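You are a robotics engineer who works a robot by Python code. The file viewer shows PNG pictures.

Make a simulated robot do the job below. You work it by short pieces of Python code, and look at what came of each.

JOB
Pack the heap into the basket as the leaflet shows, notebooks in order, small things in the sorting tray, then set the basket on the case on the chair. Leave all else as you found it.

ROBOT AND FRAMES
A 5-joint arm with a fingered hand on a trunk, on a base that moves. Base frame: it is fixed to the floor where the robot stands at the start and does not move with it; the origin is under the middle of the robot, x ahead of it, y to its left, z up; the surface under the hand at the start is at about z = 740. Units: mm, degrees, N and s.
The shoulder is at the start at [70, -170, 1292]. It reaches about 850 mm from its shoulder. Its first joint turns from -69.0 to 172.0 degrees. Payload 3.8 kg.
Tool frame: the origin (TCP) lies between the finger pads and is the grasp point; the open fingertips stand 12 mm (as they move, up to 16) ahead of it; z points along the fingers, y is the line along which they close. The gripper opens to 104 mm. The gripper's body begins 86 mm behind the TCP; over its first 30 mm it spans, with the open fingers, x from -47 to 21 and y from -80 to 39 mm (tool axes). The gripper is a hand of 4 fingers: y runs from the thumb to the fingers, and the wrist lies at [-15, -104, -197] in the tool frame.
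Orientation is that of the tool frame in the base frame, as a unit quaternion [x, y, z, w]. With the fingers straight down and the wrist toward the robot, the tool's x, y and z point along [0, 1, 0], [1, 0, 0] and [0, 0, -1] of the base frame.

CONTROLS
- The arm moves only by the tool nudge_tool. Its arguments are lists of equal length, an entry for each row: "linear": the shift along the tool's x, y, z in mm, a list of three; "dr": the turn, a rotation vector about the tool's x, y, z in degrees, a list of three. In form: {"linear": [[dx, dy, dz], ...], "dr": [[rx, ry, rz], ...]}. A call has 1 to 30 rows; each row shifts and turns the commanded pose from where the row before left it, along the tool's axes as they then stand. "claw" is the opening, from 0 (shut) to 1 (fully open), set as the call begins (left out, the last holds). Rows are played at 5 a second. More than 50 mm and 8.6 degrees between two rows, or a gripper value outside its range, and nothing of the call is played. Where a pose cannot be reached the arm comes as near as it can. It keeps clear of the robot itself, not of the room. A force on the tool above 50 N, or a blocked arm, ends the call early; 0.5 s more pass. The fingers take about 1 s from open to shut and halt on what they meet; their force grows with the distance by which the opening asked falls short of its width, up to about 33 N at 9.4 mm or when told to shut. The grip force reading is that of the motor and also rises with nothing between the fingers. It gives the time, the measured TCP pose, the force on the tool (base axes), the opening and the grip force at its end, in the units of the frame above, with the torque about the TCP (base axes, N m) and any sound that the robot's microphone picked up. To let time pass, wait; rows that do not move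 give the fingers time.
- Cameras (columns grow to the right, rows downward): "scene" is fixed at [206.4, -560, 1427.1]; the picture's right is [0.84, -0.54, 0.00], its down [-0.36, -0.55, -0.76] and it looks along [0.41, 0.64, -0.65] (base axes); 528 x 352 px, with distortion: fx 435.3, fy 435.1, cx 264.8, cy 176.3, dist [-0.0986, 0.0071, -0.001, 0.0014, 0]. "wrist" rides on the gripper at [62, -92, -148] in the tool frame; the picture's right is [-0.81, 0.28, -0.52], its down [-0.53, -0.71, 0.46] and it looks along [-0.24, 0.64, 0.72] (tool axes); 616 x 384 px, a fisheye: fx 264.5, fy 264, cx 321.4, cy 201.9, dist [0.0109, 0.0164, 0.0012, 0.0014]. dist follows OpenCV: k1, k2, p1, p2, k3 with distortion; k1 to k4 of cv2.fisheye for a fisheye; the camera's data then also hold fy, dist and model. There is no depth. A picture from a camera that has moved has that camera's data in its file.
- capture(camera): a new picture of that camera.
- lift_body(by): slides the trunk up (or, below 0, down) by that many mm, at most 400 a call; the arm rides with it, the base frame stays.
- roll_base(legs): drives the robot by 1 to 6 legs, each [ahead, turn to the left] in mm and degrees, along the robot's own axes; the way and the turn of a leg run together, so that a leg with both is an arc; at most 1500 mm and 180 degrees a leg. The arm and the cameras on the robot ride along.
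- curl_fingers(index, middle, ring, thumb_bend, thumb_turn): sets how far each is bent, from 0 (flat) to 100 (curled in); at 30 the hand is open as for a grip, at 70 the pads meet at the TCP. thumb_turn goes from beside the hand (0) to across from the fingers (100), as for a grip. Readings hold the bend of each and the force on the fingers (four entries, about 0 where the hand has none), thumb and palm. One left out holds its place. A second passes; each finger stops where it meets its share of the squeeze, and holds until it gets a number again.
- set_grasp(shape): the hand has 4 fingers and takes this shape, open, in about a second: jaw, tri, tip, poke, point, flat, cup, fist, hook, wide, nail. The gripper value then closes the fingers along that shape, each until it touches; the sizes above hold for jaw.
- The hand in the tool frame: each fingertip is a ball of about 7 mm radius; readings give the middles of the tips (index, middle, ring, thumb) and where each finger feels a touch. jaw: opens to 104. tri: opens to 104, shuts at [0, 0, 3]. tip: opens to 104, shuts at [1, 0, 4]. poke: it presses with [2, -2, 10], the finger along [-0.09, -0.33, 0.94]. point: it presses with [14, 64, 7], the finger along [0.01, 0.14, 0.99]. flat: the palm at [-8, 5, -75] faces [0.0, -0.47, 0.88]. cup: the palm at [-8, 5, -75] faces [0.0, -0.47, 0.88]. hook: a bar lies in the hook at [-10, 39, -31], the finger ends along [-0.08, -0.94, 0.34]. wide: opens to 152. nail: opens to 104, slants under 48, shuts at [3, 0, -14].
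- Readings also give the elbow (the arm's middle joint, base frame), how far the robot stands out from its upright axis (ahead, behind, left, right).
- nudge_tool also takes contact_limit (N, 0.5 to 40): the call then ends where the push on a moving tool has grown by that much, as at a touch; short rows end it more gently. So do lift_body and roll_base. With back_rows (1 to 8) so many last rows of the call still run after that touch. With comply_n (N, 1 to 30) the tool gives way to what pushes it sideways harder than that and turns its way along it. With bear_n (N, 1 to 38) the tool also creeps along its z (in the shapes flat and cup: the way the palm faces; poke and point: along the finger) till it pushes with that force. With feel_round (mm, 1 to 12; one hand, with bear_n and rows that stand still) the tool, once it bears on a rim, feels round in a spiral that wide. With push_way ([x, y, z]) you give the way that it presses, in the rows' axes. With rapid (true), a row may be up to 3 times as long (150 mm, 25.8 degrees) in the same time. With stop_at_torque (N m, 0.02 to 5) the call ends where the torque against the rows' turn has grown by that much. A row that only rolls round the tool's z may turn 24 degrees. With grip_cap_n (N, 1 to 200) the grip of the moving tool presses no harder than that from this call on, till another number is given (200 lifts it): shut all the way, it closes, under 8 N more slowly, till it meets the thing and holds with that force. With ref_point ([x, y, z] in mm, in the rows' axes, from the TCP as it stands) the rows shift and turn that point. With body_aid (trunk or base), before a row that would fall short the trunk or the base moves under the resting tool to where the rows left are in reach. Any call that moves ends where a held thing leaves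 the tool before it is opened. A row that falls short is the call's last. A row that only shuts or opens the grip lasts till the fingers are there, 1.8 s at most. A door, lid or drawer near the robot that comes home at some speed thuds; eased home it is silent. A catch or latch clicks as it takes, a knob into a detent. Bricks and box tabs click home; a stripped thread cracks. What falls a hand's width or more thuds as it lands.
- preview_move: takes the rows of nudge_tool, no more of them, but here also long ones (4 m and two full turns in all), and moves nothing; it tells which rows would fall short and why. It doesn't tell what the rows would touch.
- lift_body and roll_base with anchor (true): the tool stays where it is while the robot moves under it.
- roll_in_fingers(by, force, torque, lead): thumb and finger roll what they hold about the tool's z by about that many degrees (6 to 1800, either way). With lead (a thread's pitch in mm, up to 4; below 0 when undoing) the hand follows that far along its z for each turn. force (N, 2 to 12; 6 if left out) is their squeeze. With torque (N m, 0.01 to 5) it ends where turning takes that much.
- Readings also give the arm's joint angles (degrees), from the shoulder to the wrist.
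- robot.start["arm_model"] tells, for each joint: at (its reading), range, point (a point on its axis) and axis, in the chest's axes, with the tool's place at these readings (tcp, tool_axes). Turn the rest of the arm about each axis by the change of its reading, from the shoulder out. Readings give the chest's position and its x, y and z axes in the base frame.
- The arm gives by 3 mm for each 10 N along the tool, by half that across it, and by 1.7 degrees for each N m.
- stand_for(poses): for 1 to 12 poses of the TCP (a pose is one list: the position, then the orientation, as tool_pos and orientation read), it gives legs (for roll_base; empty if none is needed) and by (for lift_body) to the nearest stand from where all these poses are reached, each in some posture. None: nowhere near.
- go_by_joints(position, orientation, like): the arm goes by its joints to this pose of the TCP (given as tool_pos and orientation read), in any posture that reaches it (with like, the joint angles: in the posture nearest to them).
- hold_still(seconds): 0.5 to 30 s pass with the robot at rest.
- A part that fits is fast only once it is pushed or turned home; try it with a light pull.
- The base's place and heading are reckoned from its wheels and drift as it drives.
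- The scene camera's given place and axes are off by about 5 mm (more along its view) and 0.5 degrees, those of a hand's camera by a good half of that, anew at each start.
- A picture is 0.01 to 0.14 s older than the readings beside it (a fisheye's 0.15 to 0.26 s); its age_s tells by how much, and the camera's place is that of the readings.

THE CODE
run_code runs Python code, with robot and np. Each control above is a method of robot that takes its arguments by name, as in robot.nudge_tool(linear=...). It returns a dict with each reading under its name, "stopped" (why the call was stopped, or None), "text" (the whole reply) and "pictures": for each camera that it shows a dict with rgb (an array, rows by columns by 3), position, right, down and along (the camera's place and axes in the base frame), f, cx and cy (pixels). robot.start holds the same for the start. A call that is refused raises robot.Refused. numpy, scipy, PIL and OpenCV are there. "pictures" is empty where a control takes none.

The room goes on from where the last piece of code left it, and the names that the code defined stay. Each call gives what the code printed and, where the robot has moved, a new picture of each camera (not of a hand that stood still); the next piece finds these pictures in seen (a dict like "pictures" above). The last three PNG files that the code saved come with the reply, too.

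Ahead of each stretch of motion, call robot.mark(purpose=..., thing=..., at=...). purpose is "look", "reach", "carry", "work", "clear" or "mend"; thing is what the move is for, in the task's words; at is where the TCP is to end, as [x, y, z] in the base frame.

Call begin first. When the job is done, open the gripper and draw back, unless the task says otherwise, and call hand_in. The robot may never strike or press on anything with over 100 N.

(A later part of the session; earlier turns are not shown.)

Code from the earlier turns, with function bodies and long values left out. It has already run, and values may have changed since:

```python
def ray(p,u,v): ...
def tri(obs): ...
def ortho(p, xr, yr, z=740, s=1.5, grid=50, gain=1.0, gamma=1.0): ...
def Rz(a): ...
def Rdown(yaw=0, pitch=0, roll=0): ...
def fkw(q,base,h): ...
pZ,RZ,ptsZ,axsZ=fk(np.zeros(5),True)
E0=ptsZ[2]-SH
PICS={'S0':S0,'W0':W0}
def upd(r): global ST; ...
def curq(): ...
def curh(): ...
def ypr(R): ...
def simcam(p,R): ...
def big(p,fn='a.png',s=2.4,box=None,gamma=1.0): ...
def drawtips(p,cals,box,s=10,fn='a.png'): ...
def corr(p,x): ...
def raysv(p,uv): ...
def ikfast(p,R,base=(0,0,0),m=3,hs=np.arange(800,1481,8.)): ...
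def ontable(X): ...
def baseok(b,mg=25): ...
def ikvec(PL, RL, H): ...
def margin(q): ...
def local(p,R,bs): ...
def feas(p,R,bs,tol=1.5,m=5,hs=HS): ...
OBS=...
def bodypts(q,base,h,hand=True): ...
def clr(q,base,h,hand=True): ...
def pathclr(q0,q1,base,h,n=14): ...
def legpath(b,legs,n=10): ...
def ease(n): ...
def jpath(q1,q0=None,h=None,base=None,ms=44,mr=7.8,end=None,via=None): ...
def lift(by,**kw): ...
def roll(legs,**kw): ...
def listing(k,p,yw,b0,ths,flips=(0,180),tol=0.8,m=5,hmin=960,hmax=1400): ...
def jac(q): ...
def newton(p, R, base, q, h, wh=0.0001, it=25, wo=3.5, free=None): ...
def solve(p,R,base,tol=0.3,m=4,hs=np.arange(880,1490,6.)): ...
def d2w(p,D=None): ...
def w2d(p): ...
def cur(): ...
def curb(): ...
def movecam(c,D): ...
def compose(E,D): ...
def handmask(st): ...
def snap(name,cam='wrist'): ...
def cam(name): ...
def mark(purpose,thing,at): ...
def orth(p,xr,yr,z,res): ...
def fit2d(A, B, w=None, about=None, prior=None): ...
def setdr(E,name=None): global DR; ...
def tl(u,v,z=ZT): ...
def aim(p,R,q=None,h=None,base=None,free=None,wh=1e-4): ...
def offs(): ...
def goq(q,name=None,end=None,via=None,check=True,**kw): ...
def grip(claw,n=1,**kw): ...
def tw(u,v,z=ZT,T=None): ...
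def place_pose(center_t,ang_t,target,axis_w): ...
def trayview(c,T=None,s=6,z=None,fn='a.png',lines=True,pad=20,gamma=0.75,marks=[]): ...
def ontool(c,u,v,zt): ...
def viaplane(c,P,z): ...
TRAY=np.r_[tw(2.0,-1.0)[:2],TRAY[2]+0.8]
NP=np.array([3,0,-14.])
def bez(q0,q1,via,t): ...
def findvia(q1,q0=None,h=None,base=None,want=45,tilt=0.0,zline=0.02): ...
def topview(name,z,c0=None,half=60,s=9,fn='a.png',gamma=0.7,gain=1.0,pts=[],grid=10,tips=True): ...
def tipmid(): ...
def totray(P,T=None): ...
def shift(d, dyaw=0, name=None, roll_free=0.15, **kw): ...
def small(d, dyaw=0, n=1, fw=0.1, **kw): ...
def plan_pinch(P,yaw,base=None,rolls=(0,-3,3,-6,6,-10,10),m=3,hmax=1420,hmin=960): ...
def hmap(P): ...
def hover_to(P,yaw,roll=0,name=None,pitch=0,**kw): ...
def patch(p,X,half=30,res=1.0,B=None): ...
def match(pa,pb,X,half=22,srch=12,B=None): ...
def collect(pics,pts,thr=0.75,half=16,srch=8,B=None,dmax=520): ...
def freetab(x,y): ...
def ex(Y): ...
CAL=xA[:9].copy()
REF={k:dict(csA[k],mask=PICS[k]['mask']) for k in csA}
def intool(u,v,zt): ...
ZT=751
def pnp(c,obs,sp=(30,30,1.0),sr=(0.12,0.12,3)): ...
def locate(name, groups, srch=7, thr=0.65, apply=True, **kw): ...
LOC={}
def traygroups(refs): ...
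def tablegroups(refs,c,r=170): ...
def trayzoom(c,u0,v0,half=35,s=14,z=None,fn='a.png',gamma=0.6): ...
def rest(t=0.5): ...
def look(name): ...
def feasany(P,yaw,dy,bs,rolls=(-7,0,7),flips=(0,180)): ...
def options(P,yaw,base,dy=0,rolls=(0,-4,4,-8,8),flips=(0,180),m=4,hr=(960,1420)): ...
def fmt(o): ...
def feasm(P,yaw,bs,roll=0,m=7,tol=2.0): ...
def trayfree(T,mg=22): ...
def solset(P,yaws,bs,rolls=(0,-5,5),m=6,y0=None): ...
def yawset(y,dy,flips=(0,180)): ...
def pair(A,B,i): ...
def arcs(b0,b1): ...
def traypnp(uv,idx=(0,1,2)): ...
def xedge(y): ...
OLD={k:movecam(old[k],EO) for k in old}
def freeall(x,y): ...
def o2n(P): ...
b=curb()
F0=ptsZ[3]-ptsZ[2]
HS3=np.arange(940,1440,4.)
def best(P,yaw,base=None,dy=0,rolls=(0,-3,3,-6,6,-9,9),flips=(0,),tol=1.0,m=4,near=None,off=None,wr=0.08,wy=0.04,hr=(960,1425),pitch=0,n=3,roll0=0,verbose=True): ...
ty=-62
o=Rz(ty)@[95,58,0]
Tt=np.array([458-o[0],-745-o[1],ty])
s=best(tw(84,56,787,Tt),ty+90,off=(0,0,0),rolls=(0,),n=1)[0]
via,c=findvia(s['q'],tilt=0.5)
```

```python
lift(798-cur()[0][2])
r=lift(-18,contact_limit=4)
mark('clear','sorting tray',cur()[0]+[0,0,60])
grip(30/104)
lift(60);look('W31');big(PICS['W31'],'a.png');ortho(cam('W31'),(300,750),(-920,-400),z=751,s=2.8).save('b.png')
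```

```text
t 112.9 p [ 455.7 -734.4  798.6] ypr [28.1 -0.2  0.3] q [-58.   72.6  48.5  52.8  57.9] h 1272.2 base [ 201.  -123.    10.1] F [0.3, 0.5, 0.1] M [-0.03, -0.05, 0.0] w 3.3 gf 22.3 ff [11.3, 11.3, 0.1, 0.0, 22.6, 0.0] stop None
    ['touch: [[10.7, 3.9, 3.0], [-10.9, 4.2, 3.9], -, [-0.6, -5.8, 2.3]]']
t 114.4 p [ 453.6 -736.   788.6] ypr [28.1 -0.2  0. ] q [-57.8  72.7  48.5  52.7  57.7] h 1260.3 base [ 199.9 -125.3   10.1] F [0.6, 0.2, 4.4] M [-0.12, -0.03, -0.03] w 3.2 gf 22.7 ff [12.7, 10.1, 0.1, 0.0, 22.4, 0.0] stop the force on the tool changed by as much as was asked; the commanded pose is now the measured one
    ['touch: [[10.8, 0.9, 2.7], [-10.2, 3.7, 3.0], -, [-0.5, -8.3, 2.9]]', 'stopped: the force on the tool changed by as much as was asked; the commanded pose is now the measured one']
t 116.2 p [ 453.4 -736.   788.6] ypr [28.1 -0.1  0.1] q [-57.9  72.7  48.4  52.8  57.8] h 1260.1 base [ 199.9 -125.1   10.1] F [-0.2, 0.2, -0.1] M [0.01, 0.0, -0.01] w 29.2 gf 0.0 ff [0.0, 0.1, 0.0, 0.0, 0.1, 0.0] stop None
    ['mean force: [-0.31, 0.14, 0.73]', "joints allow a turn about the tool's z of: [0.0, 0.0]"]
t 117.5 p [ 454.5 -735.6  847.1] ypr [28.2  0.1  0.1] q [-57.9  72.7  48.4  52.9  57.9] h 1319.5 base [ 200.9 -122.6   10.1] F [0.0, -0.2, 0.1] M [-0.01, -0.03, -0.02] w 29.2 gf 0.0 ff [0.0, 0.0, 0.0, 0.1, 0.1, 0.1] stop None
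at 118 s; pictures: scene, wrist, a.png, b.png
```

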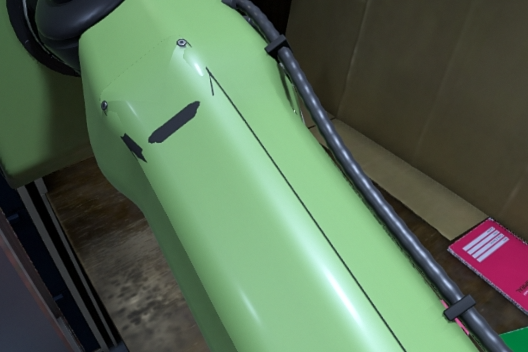

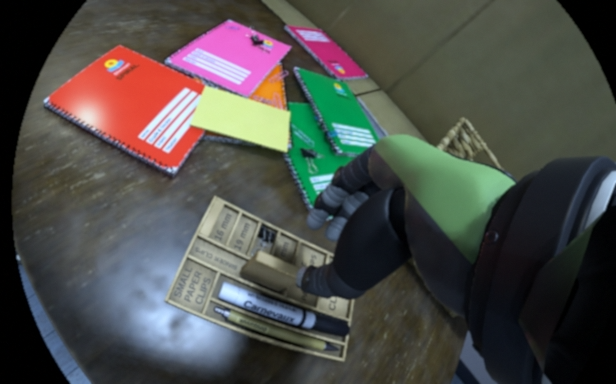

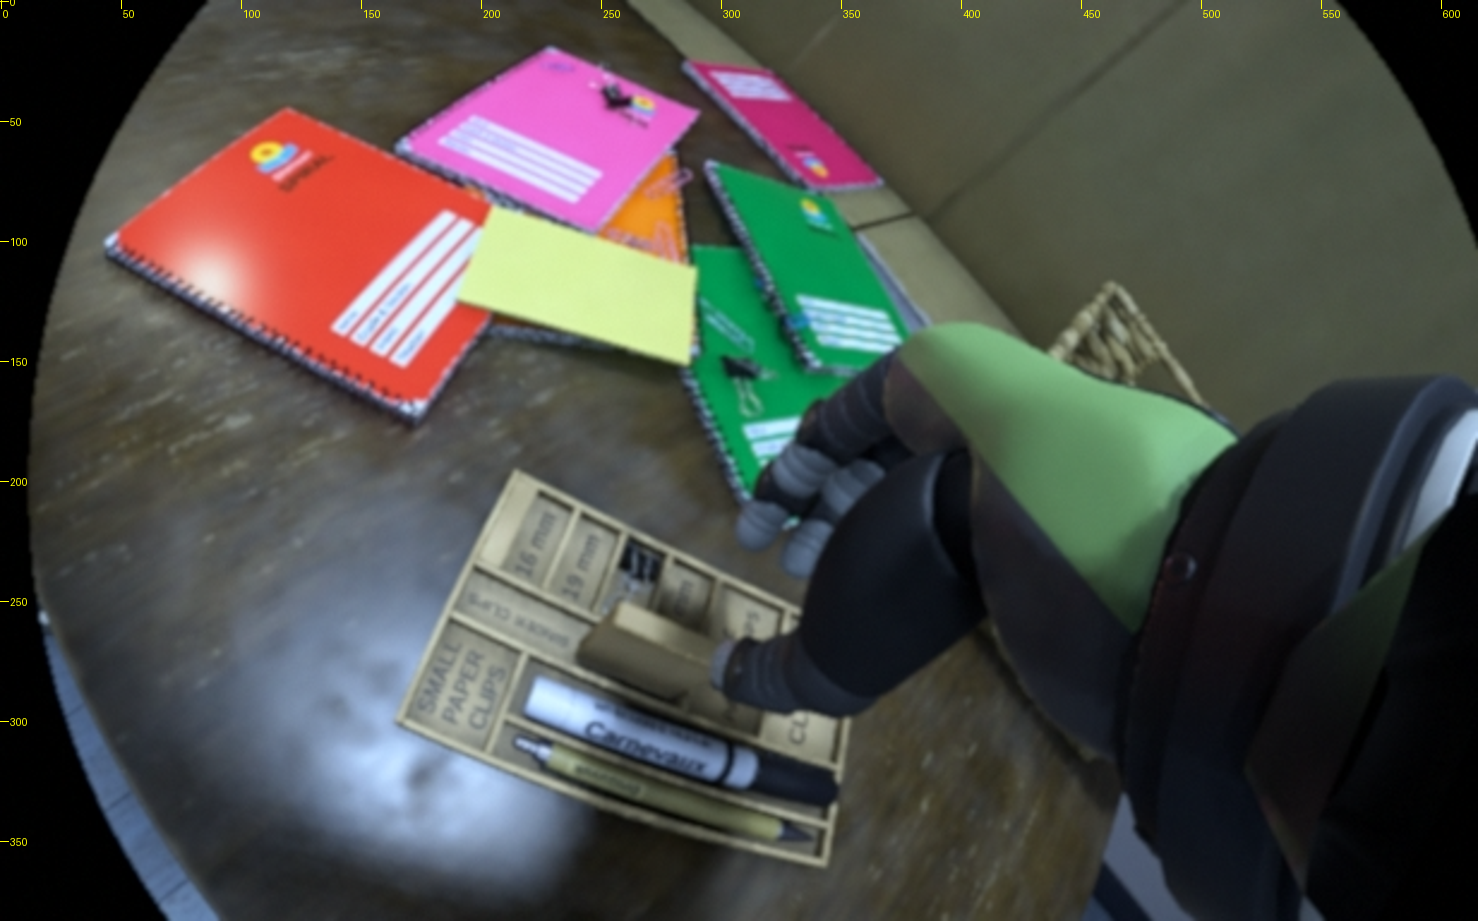

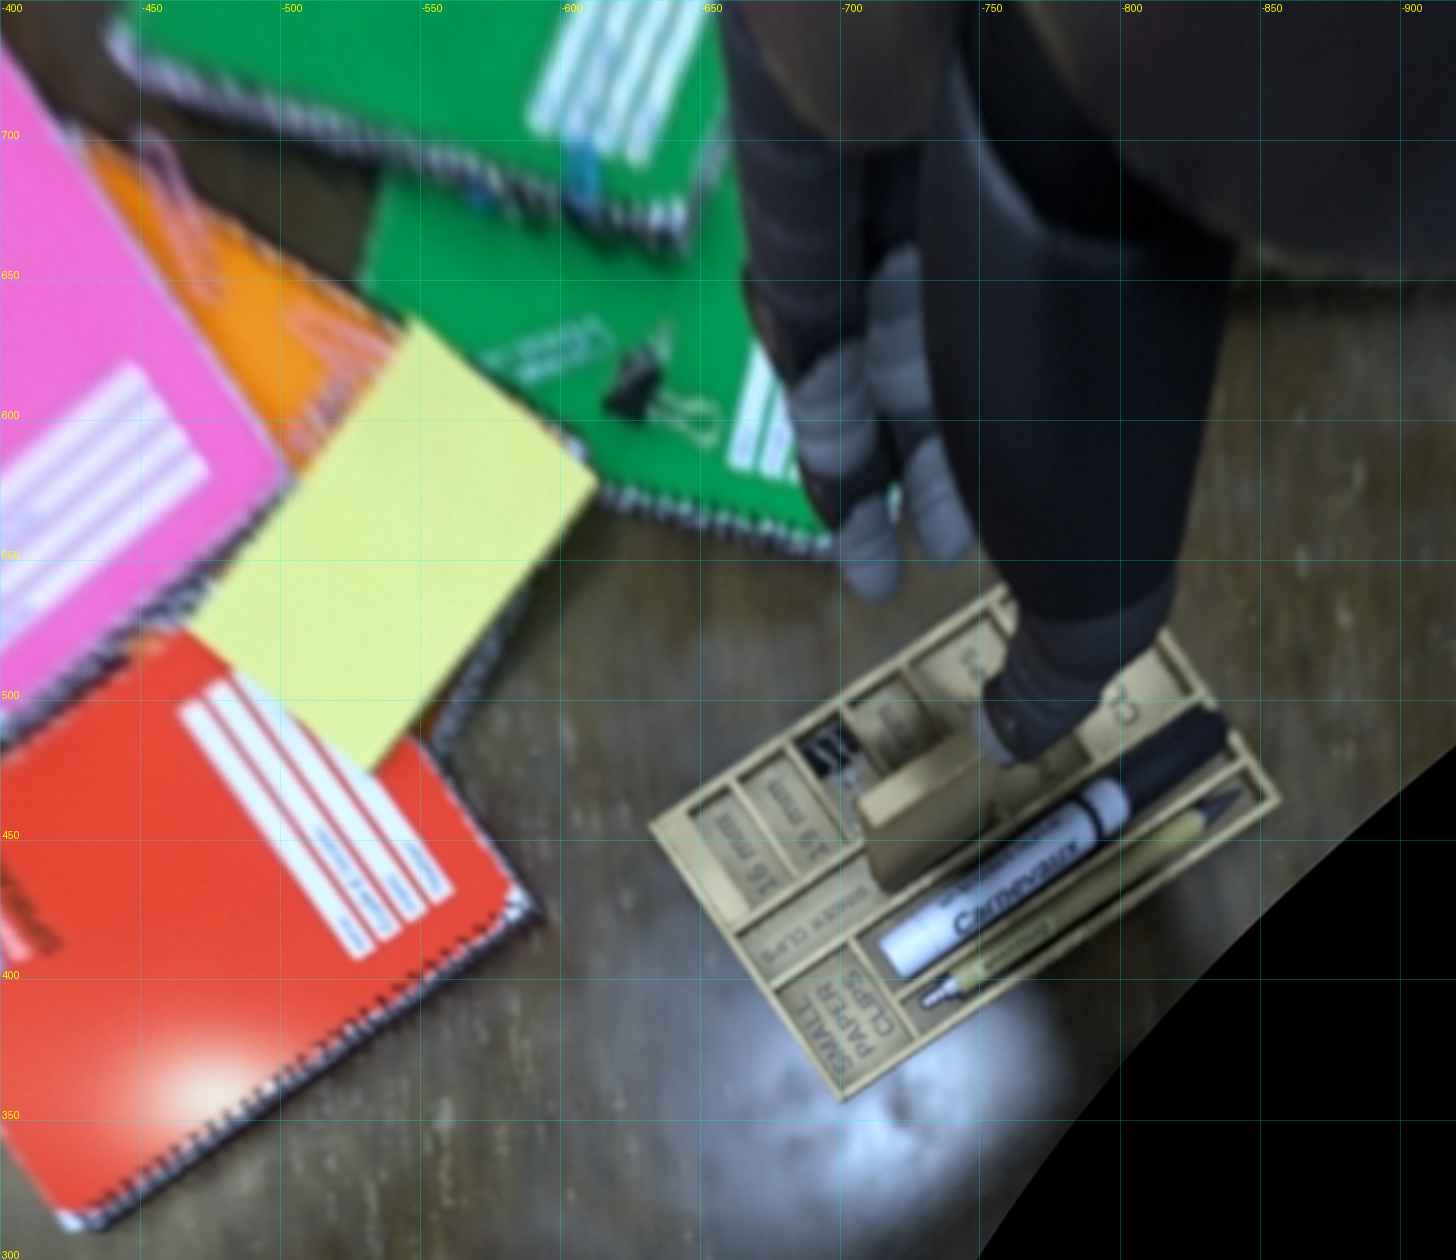

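```python
E,e=fit2d([(-0.8,-2.8),(-0.8,118),(191,-2.8)],[(356.5,-701),(455,-631.5),(464.5,-858)]);print(E,e);TRAY_OLD=TRAY.copy();TRAY=E.copy()
# carry the old tray references along with the tray
def relocate(c,Ta,Tb):
    inv=np.r_[-(Rz(-Ta[2])@[Ta[0],Ta[1],0])[:2],-Ta[2]];return movecam(movecam(c,inv),Tb)
TREF={k:relocate(REF[k],TRAY_OLD,np.zeros(3)) for k in ('W10','W16','W20')};TREF['W25']=relocate(LOC['W25'],TRAY_OLD,np.zeros(3))
def trefs(ks=None): return [movecam(TREF[k],TRAY) for k in (ks or TREF)]
def fittray(name,ks=None,**kw):
    global TRAY
    c=cam(name);c2=locate(name,traygroups(trefs(ks)),apply=False,**kw)
    if c2 is None: return c
    dy=np.degrees(np.arctan2(c2['right'][1],c2['right'][0])-np.arctan2(c['right'][1],c['right'][0]))
    P=tw(80,80);loc=np.array([c2['right'],c2['down'],c2['along']])@(P-c2['position']);Pn=c['position']+loc@np.array([c['right'],c['down'],c['along']])
    B=np.array([c['right'],c['down'],c['along']]).T@np.array([c2['right'],c2['down'],c2['along']]);dy=np.degrees(np.arctan2(B[1,0],B[0,0]))
    yw=TRAY[2]+dy;o=Rz(yw)@[80,80,0];TRAY=np.array([Pn[0]-o[0],Pn[1]-o[1],yw]);print('tray',TRAY,'dz',round(Pn[2]-ZT,1))
    c=dict(c);c['position']=c['position']-[0,0,Pn[2]-ZT];return c
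c31=fittray('W31',['W25','W10','W16']);trayview(c31)
tcx=tw(78,56);OBS['tab']=(tcx[0]-22,tcx[0]+22,tcx[1]-25,tcx[1]+25,800);OBS['trayb']=(355,565,-860,-630,762)
c29=LOC['W29'];c30=cam('W30')
print(tri([(c31,308.5,152),(c30,315,146.5),(OLD['W2'],219,274),(OLD['W1'],169,170)]))
print(tri([(c31,312.5,170),(c30,320,164),(OLD['W2'],214,290),(OLD['W1'],170,187)]))
s=best((607,-626,757),-16,dy=5,flips=(0,))
```

```text
[ 358.5 -699.5  -55.3] [0.9 0.3 0.4]
located: n 30 inliers 28 med 0.4 fix [-0.67, -2.37, 0.68, 0.05, -0.05, 0.6]
tray [ 359.3 -697.6  -55.9] dz -0.8
(array([ 615.3, -625.1,  748.6]), [array([-0.2,  0.8]), array([ 0.4, -0.9]), array([0.1, 1.2]), array([-0.4, -1.2])])
(array([ 603.1, -649.6,  744.1]), [array([-1.5,  0.2]), array([-1.7, -0.7]), array([3.6, 1.8]), array([-1.2, -0.5])])
   1.4 yaw -19(-3) roll 0 h 1224 m 11 q [-54, 82, 91, -18, 106] err 0.0
at 118 s; pictures: a.png
```

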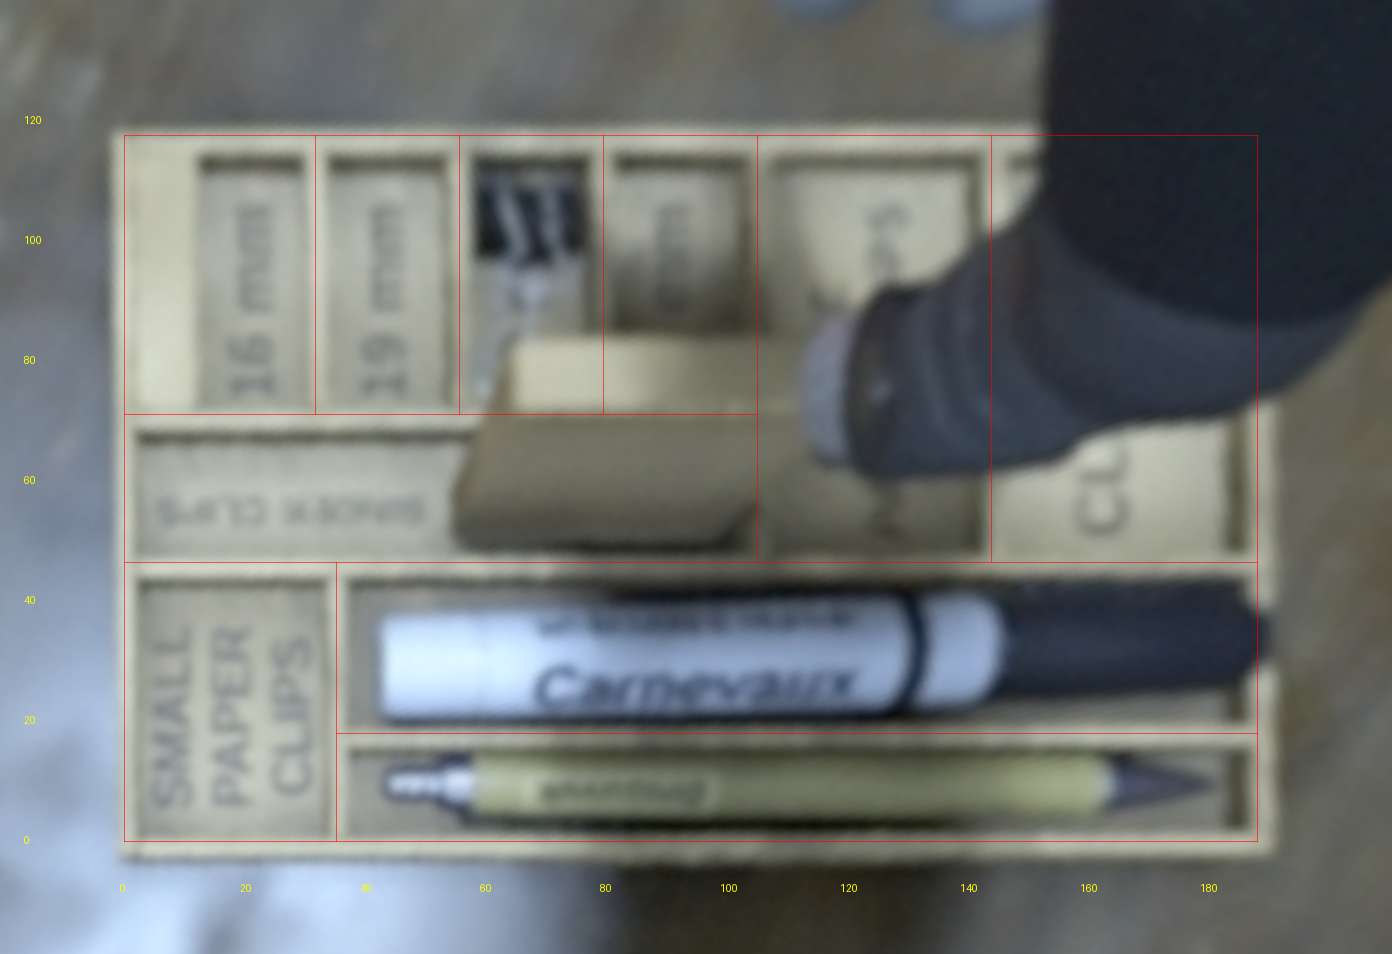

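```python
def approach(s,hover=60,name=None,minclr=12,tilt=0.0,**kw):
    hh=s['h']+hover;hm_=max(hh,curh()) if abs(hh-curh())>8 else curh()
    via,c=findvia(s['q'],h=hm_,tilt=tilt)
    q0=curq();cs=[clr(bez(q0,s['q'],via,t),curb(),hm_) for t in np.linspace(0,1,15)[2:-2]]
    assert min(cs)>minclr,'too low'
    if hm_>curh()+1: lift(hm_-curh())
    r=goq(s['q'],via=via,**kw)
    if curh()-hh>8: lift(hh-curh())
    if name: look(name)
    return r
s=best((613,-625,754),-16,dy=5)[0]
mark('reach','binder clip',s['p'])
upd(robot.set_grasp(shape='nail'))
approach(s,60,'W32',claw=32/104)
topview('W32',749,half=50,s=10);big(PICS['W32'],'b.png')
```

```text
1.6 yaw -16(+0) roll 6 h 1220 m 13 q [-52, 80, 86, -7, 104] err 0.0
via [ 0.2  3.1 -0.7  2.5  0.6] clear [69, 55, 54, 54, 67, 66, 29, 27, 63, 62, 62, 61, 61, 60, 60] tilt 5.4
t 121.7 p [ 610.9 -624.9  839.4] ypr [-16.1   0.5   5.9] q [-51.6  79.4  86.   -7.4 103.6] h 1322.2 base [ 201.4 -123.3   10.1] F [0.7, -0.1, -0.2] M [0.0, -0.01, 0.03] w 32.1 gf 0.1 ff [0.0, 0.0, 0.0, 0.1, 0.0, 0.1] stop None
    ["joints allow a turn about the tool's z of: [0.0, 0.0]"]
t 122.8 p [ 612.2 -624.9  797. ] ypr [-15.9   0.2   5.8] q [-51.8  79.8  86.   -7.3 103.9] h 1278.3 base [ 199.9 -123.8   10.1] F [-0.7, 0.7, 0.3] M [0.0, 0.02, 0.04] w 32.1 gf 0.0 ff [0.1, 0.0, 0.0, 0.0, 0.1, 0.0] stop None
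tips [ 634.6 -631.2  810.8] [ 589.2 -618.1  811.6] mid [ 611.9 -624.7  811.2]
at 123 s; pictures: scene, wrist, a.png, b.png
```

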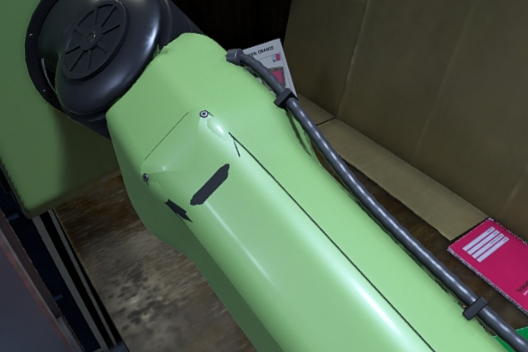

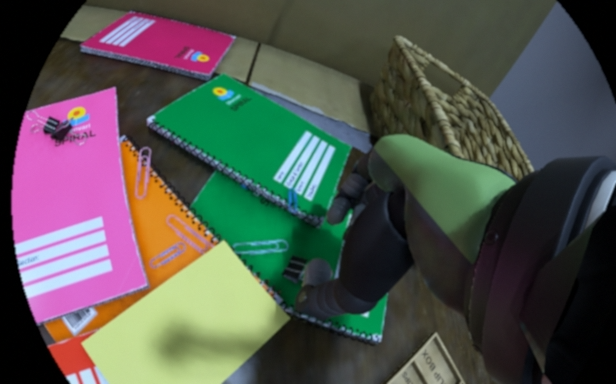

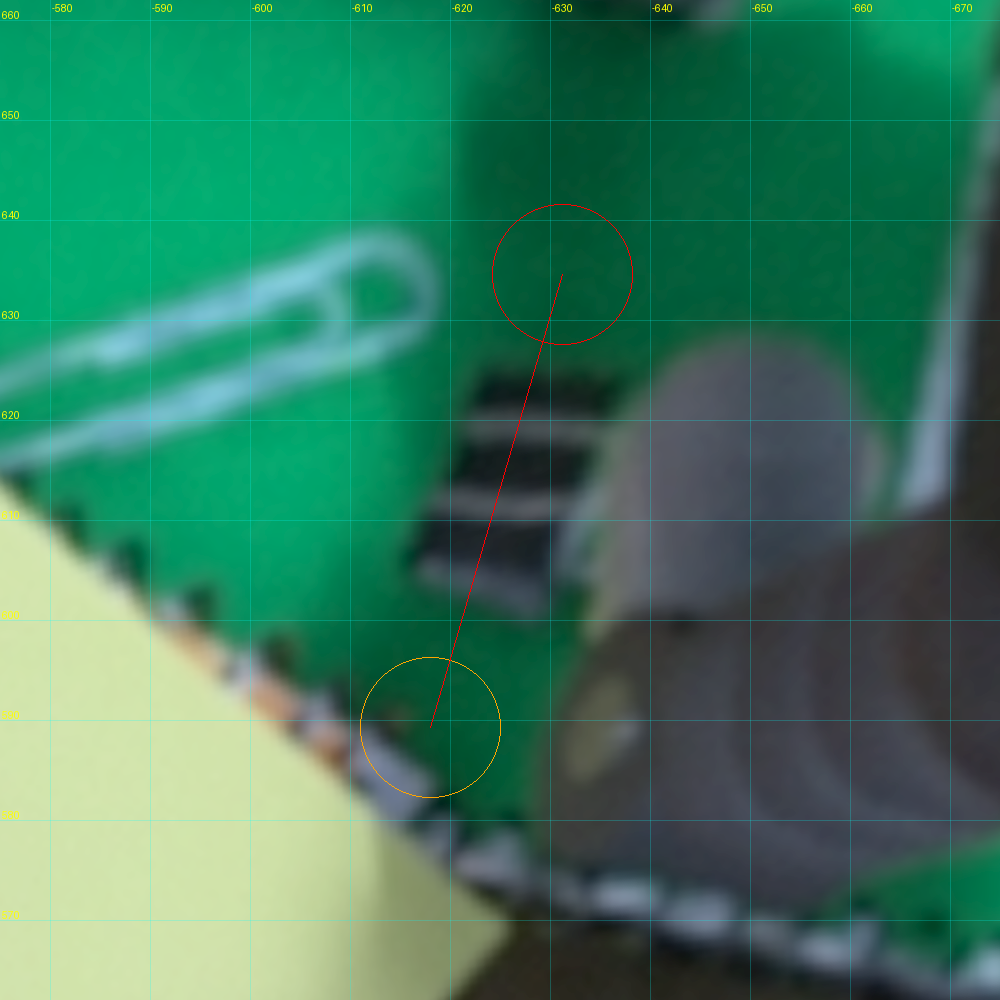

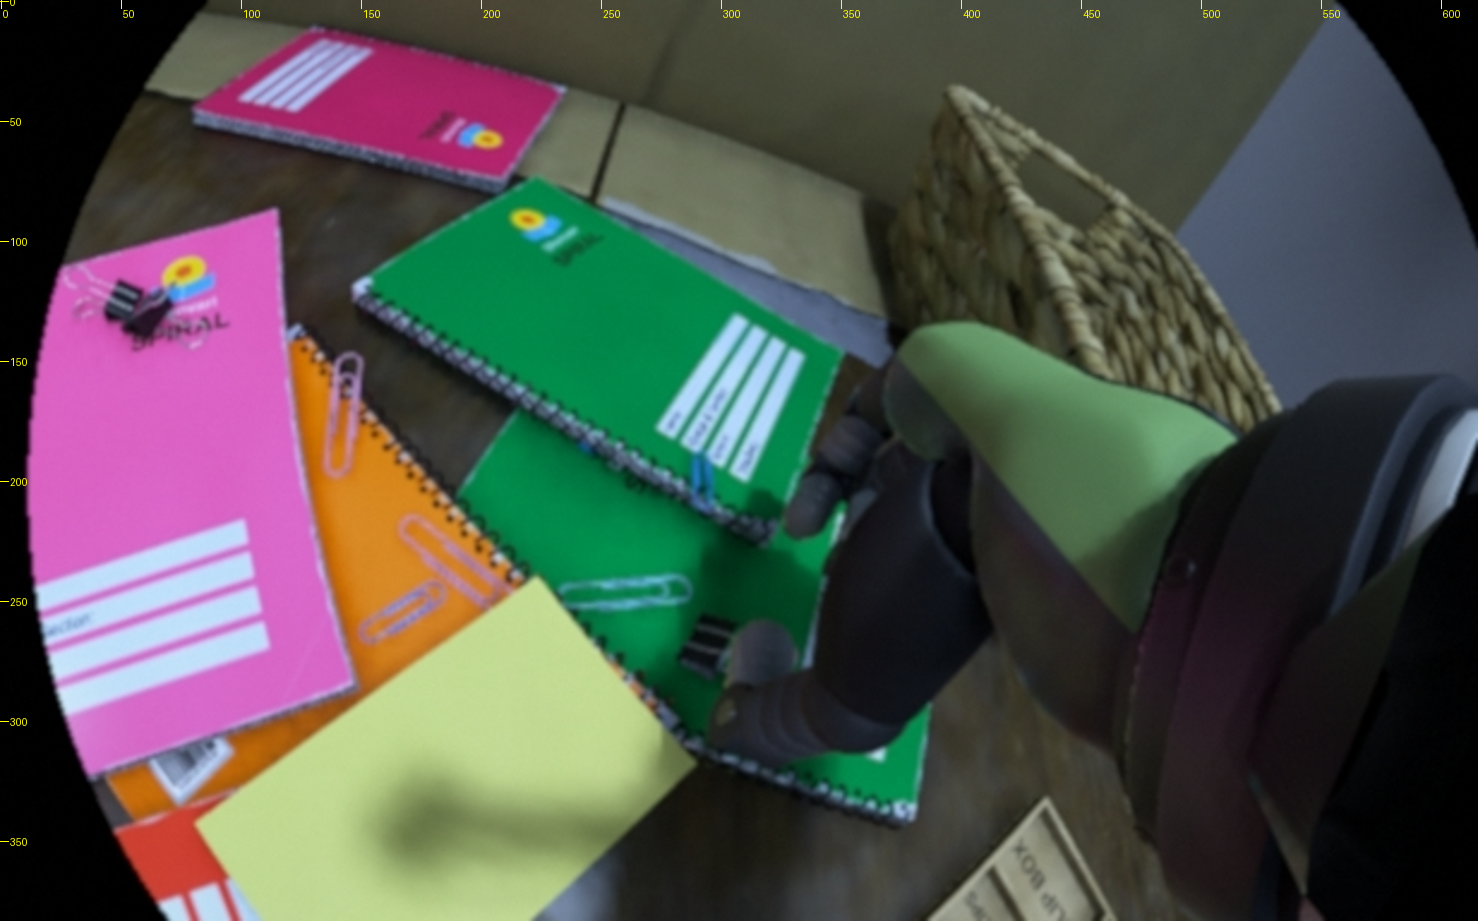

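```python
c0=corr(simcam(np.zeros(3),np.eye(3)),CAL)
def intoolx(u,v,xt): d=ray(c0,u,v);return c0['position']+d*(xt-c0['position'][0])/d[0]
print('thumb pin',[intoolx(305.5,296.5,x) for x in (9,11,13)],'index pin',[intoolx(339,191,x) for x in (8,10,12)])
c32=cam('W32');P31=cam('W31');c29=LOC['W29']
obs={'pad a':[(c32,81.5,342.5),(c31,205,85.5),(c29,165,195),(OLD['W2'],121,209),(OLD['W1'],70.5,116.5)],
'pad b':[(c32,224,239.5),(c31,290,111),(OLD['W2'],209.5,236.5),(OLD['W1'],160,130.5)],
'pad c':[(c32,290.5,317),(c31,287,152),(OLD['W2'],196.5,288.5),(OLD['W1'],155.5,188.5)],
'pad d':[(c31,190,124),(OLD['W2'],106,269),(OLD['W1'],67.5,194.5)],
'pink far r':[(c32,115,86.5),(c31,291,46),(c29,227,75),(OLD['W2'],246.5,111)],
'pink near r':[(c32,148,286),(c29,214,182.5),(OLD['W2'],167.5,217),(OLD['W1'],119,118)],
'pink near l':[(c31,165,60),(c29,97.5,174),(OLD['W2'],80,150)],
'pink far l':[(c31,229,19),(c29,140,63),(OLD['W2'],182,47.5)],
'ug far l':[(c32,224,73),(c29,293,91),(OLD['W2'],298,151.5),(OLD['W1'],219.5,39)],
'ug far r':[(c32,351,147),(OLD['W2'],305,255),(OLD['W1'],230.5,138)],
'ug near l':[(c32,147.5,119),(c31,294,66.5),(c29,239,102),(OLD['W2'],238.5,144.5),(OLD['W1'],174,31)],
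'ug near r':[(c32,322,219),(c31,338,152),(OLD['W2'],248,272),(OLD['W1'],193,161)],
'lg near r':[(c32,380.5,341),(OLD['W2'],212.5,338),(OLD['W1'],173.5,238)],
'red far l':[(c31,120,44.5),(c29,32,179),(OLD['W3'],256,274)],
'red near r':[(c31,173,174),(c29,201,327),(OLD['W2'],97.5,321)],
'crim near l':[(c32,81,46),(c29,203.5,38),(OLD['W2'],261,48)],
'crim near r':[(c32,210,73),(c29,289,87),(OLD['W2'],292,146)],
'crim far r':[(c32,235,37),(c29,309,67),(OLD['W2'],332,132)],
'crim far l':[(c32,131,11),(c29,242,23),(OLD['W2'],309,50)],
'orange far':[(c32,123,134.5),(c29,223,106),(OLD['W2'],223,141)]}
H3={}
for k,o in obs.items(): X,e=tri(o);H3[k]=X;print(k,X,np.abs(e).max())
ortho(c32,(440,780),(-760,-320),z=751,s=3.4,grid=20).save('a.png')
```

```text
thumb pin [array([  9. , -47.5, -27.4]), array([ 11. , -49.3, -32.1]), array([ 13. , -51.2, -36.8])] index pin [array([  8.,  40., -21.]), array([ 10. ,  35. , -25.9]), array([ 12. ,  29.9, -30.7])]
pad a [ 517.1 -478.9  763.1] 1.6
pad b [ 616.4 -560.   767.6] 1.7
pad c [ 567.9 -619.6  762.9] 2.1
pad d [ 469.8 -537.4  759.7] 1.2
pink far r [ 740.8 -398.6  773.3] 0.8
pink near r [ 569.8 -512.4  762.3] 4.1
pink near l [ 490.  -392.8  750.2] 1.0
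pink far l [ 660.5 -277.5  759.6] 0.4
ug far l [ 862.5 -491.2  744.9] 2.1
ug far r [ 803.9 -692.3  743.6] 1.5
ug near l [ 720.2 -447.8  757.9] 2.5
ug near r [ 661.7 -644.8  757.9] 2.6
lg near r [ 555.2 -711.   751.2] 2.4
red far l [ 430.3 -329.4  746.3] 1.8
red near r [ 426.7 -590.4  751.3] 1.0
crim near l [ 834.6 -268.6  747.2] 0.8
crim near r [ 843.7 -478.   754.8] 2.5
crim far r [ 991.  -469.2  747.9] 1.2
crim far l [ 982.7 -262.   748.9] 0.2
orange far [ 694.5 -435.   756.3] 0.7
at 123 s; pictures: a.png
```

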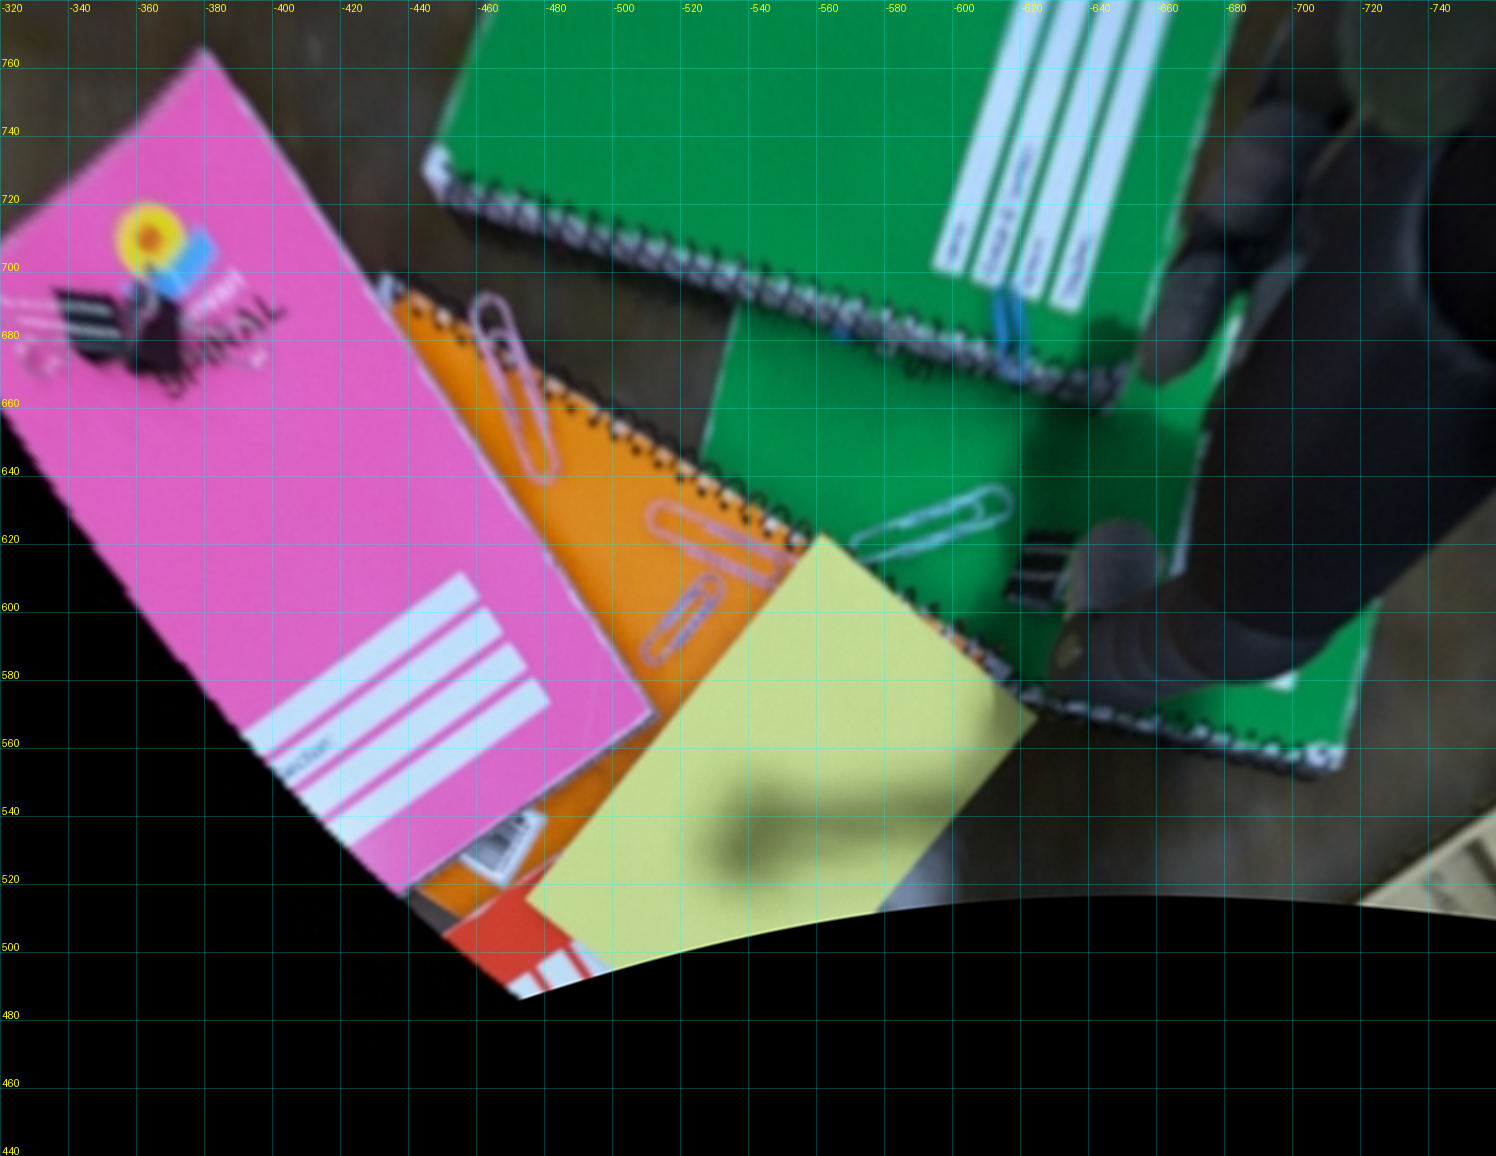

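```python
def hover_to(P,yaw,roll=None,name=None,pitch=0,**kw):
    roll=ypr(cur()[1])[2] if roll is None else roll
    R=Rdown(yaw,pitch,roll);p=np.array(P,float)-R@NP;h0=curh()-(tipmid()[2]-P[2])
    q,h,ep,er=newton(p-offs(),R,curb(),curq(),h0,free=((0,1,0),0.25),wh=0.06);RR=fkw(q,curb(),h)[1];p=np.array(P,float)-RR@NP
    print('hover_to q',q,'h',round(h),'ypr',ypr(RR),'tips',round(curh()-h,1),'above')
    assert curh()-h>0.5*(tipmid()[2]-P[2]) and margin(q)>0
    return goq(q,name,end=(p+[0,0,curh()-h],RR),**kw)
def pinch(zs,cap=6,pre=None,bear=3,lim=3):
    # zs: height of the surface
    if tipmid()[2]-(zs+7)>12: lift(zs+7+8-tipmid()[2])
    if pre: snap(pre)
    r=lift(-17,contact_limit=lim);print('tips',tipmid(),'surface',round(tipmid()[2]-7,1))
    r=grip(0,n=4,grip_cap_n=cap,bear_n=bear);print(tipmid())
    return r
hover_to((615,-626,755),-18,claw=28/104)
pinch(748);look('W33');big(PICS['W33'],'a.png',s=10,box=(270,190,380,290),gamma=0.6)
```

```text
hover_to q [-52.4  80.7  86.5  -8.8 106.6] h 1220 ypr [-18.    0.    5.9] tips 58.5 above
t 124.1 p [ 614.8 -628.4  798.8] ypr [-18.5   0.1   5.9] q [-52.3  80.6  86.4  -9.1 106.8] h 1278.3 base [ 200.  -124.1   10.1] F [-0.5, -0.1, 0.8] M [0.04, 0.03, 0.01] w 27.5 gf 0.0 ff [0.1, 0.0, 0.0, 0.0, 0.0, 0.0] stop None
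    ["joints allow a turn about the tool's z of: [0.0, -10.0]"]
t 125.3 p [ 615.3 -629.5  749.5] ypr [-18.4   0.    5.9] q [-52.5  80.9  86.4  -8.9 107.1] h 1227.6 base [ 199.6 -123.1   10.1] F [0.5, -1.6, 1.0] M [0.03, 0.04, 0.03] w 27.1 gf 0.1 ff [0.1, 0.0, 0.0, 0.1, 1.7, 0.0] stop None
    ['touch: [-, -, -, [6.6, -35.0, -13.1]]']
t 126.8 p [ 614.7 -629.5  740.8] ypr [-18.3   0.    5.8] q [-52.5  80.9  86.4  -8.8 107. ] h 1220.1 base [ 199.2 -122.9   10.1] F [-0.1, -1.7, 2.9] M [0.03, 0.0, 0.03] w 29.1 gf 0.1 ff [0.7, 0.1, 0.0, 0.0, 3.2, 0.0] stop the force on the tool changed by as much as was asked; the commanded pose is now the measured one
    ['touch: [[4.2, 18.7, -6.9], -, -, [1.0, -25.1, -9.9]]', 'stopped: the force on the tool changed by as much as was asked; the commanded pose is now the measured one']
tips [ 614.2 -628.4  755.8] surface 748.8
t 128.1 p [ 614.8 -629.4  740.6] ypr [-18.4   0.2   5.9] q [-52.4  80.7  86.4  -9.  107. ] h 1220.1 base [ 199.5 -122.9   10.1] F [0.1, -0.1, 2.4] M [0.05, -0.01, 0.03] w 4.4 gf 0.0 ff [1.1, 0.1, 0.0, 0.0, 1.3, 0.0] stop None
    ['mean force: [-0.54, -0.24, 2.81]', 'touch: [[3.4, 7.9, -7.3], -, -, [-1.0, -6.5, -6.6]]', "joints allow a turn about the tool's z of: [0.0, -10.0]"]
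[ 612.6 -627.4  755.6]
at 129 s; pictures: scene, wrist, a.png
```

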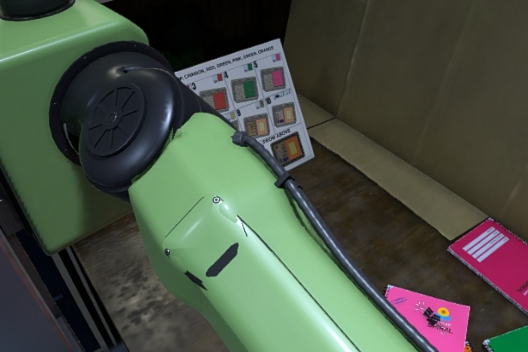

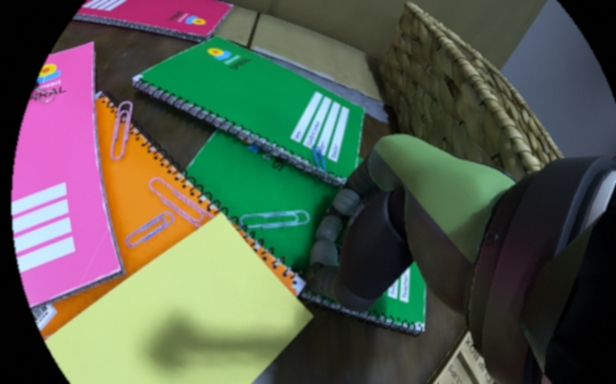

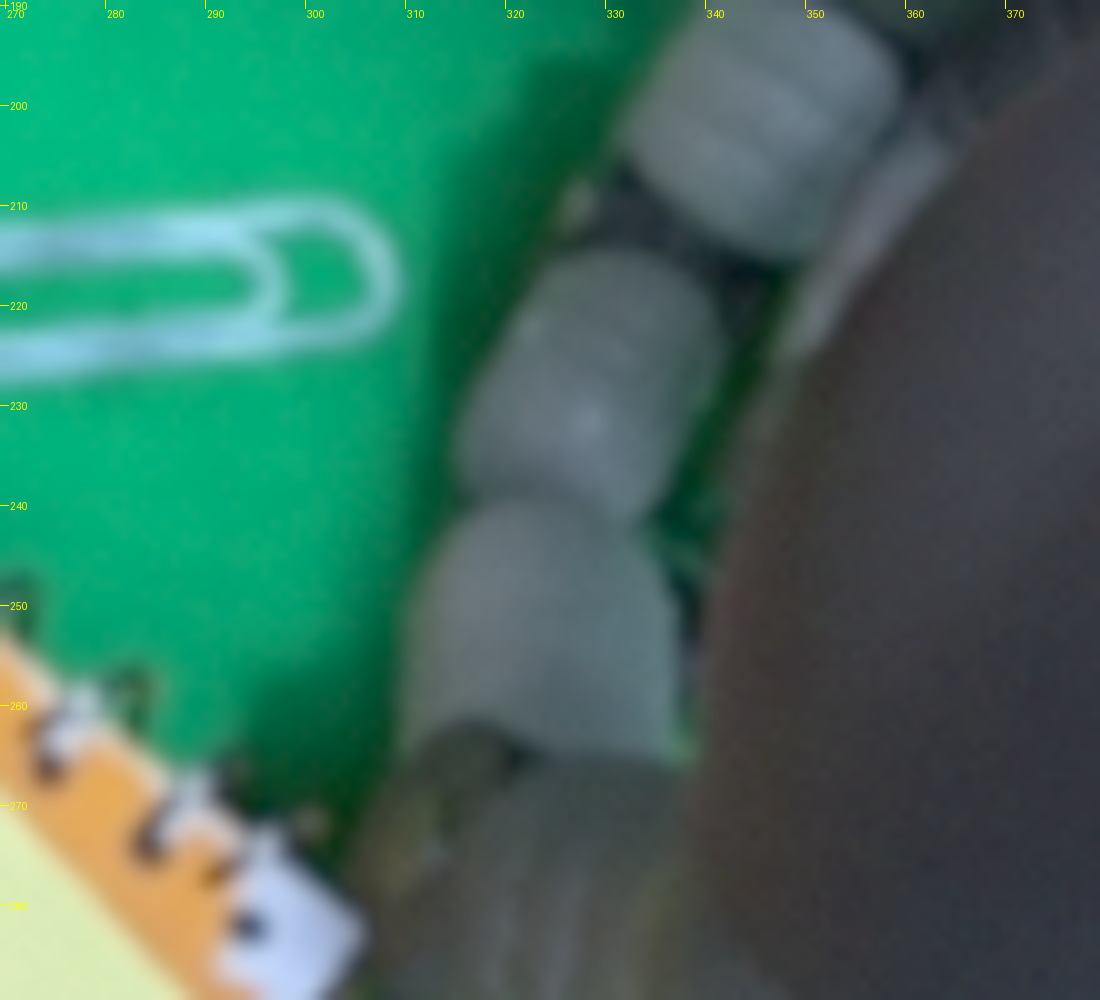

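```python
import inspect
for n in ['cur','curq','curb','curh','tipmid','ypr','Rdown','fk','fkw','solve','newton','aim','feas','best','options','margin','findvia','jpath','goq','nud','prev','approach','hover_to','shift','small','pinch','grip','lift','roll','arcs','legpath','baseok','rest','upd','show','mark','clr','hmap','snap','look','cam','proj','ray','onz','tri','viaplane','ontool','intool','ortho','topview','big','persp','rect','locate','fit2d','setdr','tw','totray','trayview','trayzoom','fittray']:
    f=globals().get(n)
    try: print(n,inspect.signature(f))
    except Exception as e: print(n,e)
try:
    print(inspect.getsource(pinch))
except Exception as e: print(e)
print(cur(), curq(), curb(), curh())
```

```text
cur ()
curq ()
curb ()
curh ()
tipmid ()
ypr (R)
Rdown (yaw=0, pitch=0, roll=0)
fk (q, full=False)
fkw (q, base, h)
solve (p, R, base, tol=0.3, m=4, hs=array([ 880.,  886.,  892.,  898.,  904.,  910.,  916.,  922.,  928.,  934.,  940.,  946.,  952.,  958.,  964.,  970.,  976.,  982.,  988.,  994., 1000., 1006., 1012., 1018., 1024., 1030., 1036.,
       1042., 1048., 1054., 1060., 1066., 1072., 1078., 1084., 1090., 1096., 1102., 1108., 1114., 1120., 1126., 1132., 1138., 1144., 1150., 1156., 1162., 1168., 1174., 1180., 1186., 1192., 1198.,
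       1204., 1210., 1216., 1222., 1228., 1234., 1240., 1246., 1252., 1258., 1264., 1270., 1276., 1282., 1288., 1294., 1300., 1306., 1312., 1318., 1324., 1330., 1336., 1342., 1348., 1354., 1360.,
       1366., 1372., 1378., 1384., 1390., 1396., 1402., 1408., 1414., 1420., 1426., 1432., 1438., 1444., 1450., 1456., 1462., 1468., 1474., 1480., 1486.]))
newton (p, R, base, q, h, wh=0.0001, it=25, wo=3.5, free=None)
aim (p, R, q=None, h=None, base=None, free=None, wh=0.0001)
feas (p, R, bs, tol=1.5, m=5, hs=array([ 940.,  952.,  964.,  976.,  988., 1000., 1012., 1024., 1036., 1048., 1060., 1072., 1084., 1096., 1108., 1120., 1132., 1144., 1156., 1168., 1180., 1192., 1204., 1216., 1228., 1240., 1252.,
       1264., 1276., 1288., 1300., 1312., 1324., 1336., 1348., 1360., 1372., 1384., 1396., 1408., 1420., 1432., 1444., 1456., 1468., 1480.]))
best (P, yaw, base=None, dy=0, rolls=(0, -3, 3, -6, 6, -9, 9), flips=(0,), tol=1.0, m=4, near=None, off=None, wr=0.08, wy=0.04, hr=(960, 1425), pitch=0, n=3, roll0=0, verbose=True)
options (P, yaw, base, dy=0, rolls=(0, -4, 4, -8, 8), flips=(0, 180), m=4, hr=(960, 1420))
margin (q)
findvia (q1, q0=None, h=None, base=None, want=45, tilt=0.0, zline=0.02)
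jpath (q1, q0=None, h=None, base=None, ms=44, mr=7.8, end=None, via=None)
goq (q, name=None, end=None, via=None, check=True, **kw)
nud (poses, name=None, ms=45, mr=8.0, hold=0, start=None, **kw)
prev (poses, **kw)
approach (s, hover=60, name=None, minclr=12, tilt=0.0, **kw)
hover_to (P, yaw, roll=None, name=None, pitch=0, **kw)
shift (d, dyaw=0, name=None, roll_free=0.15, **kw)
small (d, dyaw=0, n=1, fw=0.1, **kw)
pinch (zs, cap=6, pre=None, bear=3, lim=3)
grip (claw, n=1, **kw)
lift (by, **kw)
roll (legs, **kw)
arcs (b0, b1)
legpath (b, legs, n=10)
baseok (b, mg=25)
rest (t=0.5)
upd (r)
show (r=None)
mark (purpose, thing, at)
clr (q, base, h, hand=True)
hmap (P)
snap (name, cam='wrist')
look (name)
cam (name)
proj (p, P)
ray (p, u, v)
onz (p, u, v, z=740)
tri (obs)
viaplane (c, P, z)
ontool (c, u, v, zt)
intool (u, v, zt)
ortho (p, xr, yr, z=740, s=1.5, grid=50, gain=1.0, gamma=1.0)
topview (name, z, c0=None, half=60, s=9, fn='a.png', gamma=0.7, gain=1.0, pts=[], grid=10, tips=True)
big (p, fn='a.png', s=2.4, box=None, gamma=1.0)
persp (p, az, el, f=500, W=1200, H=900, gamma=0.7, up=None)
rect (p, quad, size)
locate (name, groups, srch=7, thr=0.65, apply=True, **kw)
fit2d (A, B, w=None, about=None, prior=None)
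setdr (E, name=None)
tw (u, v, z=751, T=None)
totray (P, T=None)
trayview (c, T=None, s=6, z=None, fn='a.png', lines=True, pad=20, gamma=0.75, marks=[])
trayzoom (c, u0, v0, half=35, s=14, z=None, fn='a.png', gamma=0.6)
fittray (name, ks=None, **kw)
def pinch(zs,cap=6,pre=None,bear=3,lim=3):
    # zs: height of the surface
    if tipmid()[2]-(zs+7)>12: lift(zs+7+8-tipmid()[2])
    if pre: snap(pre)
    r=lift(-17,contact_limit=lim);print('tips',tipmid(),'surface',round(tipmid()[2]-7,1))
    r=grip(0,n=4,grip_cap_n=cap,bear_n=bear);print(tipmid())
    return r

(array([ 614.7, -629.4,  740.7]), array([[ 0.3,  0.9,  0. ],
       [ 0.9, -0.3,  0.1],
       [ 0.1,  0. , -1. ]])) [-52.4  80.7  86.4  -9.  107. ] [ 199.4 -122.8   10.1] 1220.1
at 129 s; pictures: none, as the robot has not moved
```

```python
big(cam('W33'),'a.png',s=2.2,gamma=0.7);big(cam('W32'),'b.png',s=2.2,gamma=0.7)
ortho(cam('W32'),(480,800),(-760,-400),z=751,s=3.2,grid=20,gamma=0.7).save('c.png')
```

```text
at 129 s; pictures: a.png, b.png, c.png
```

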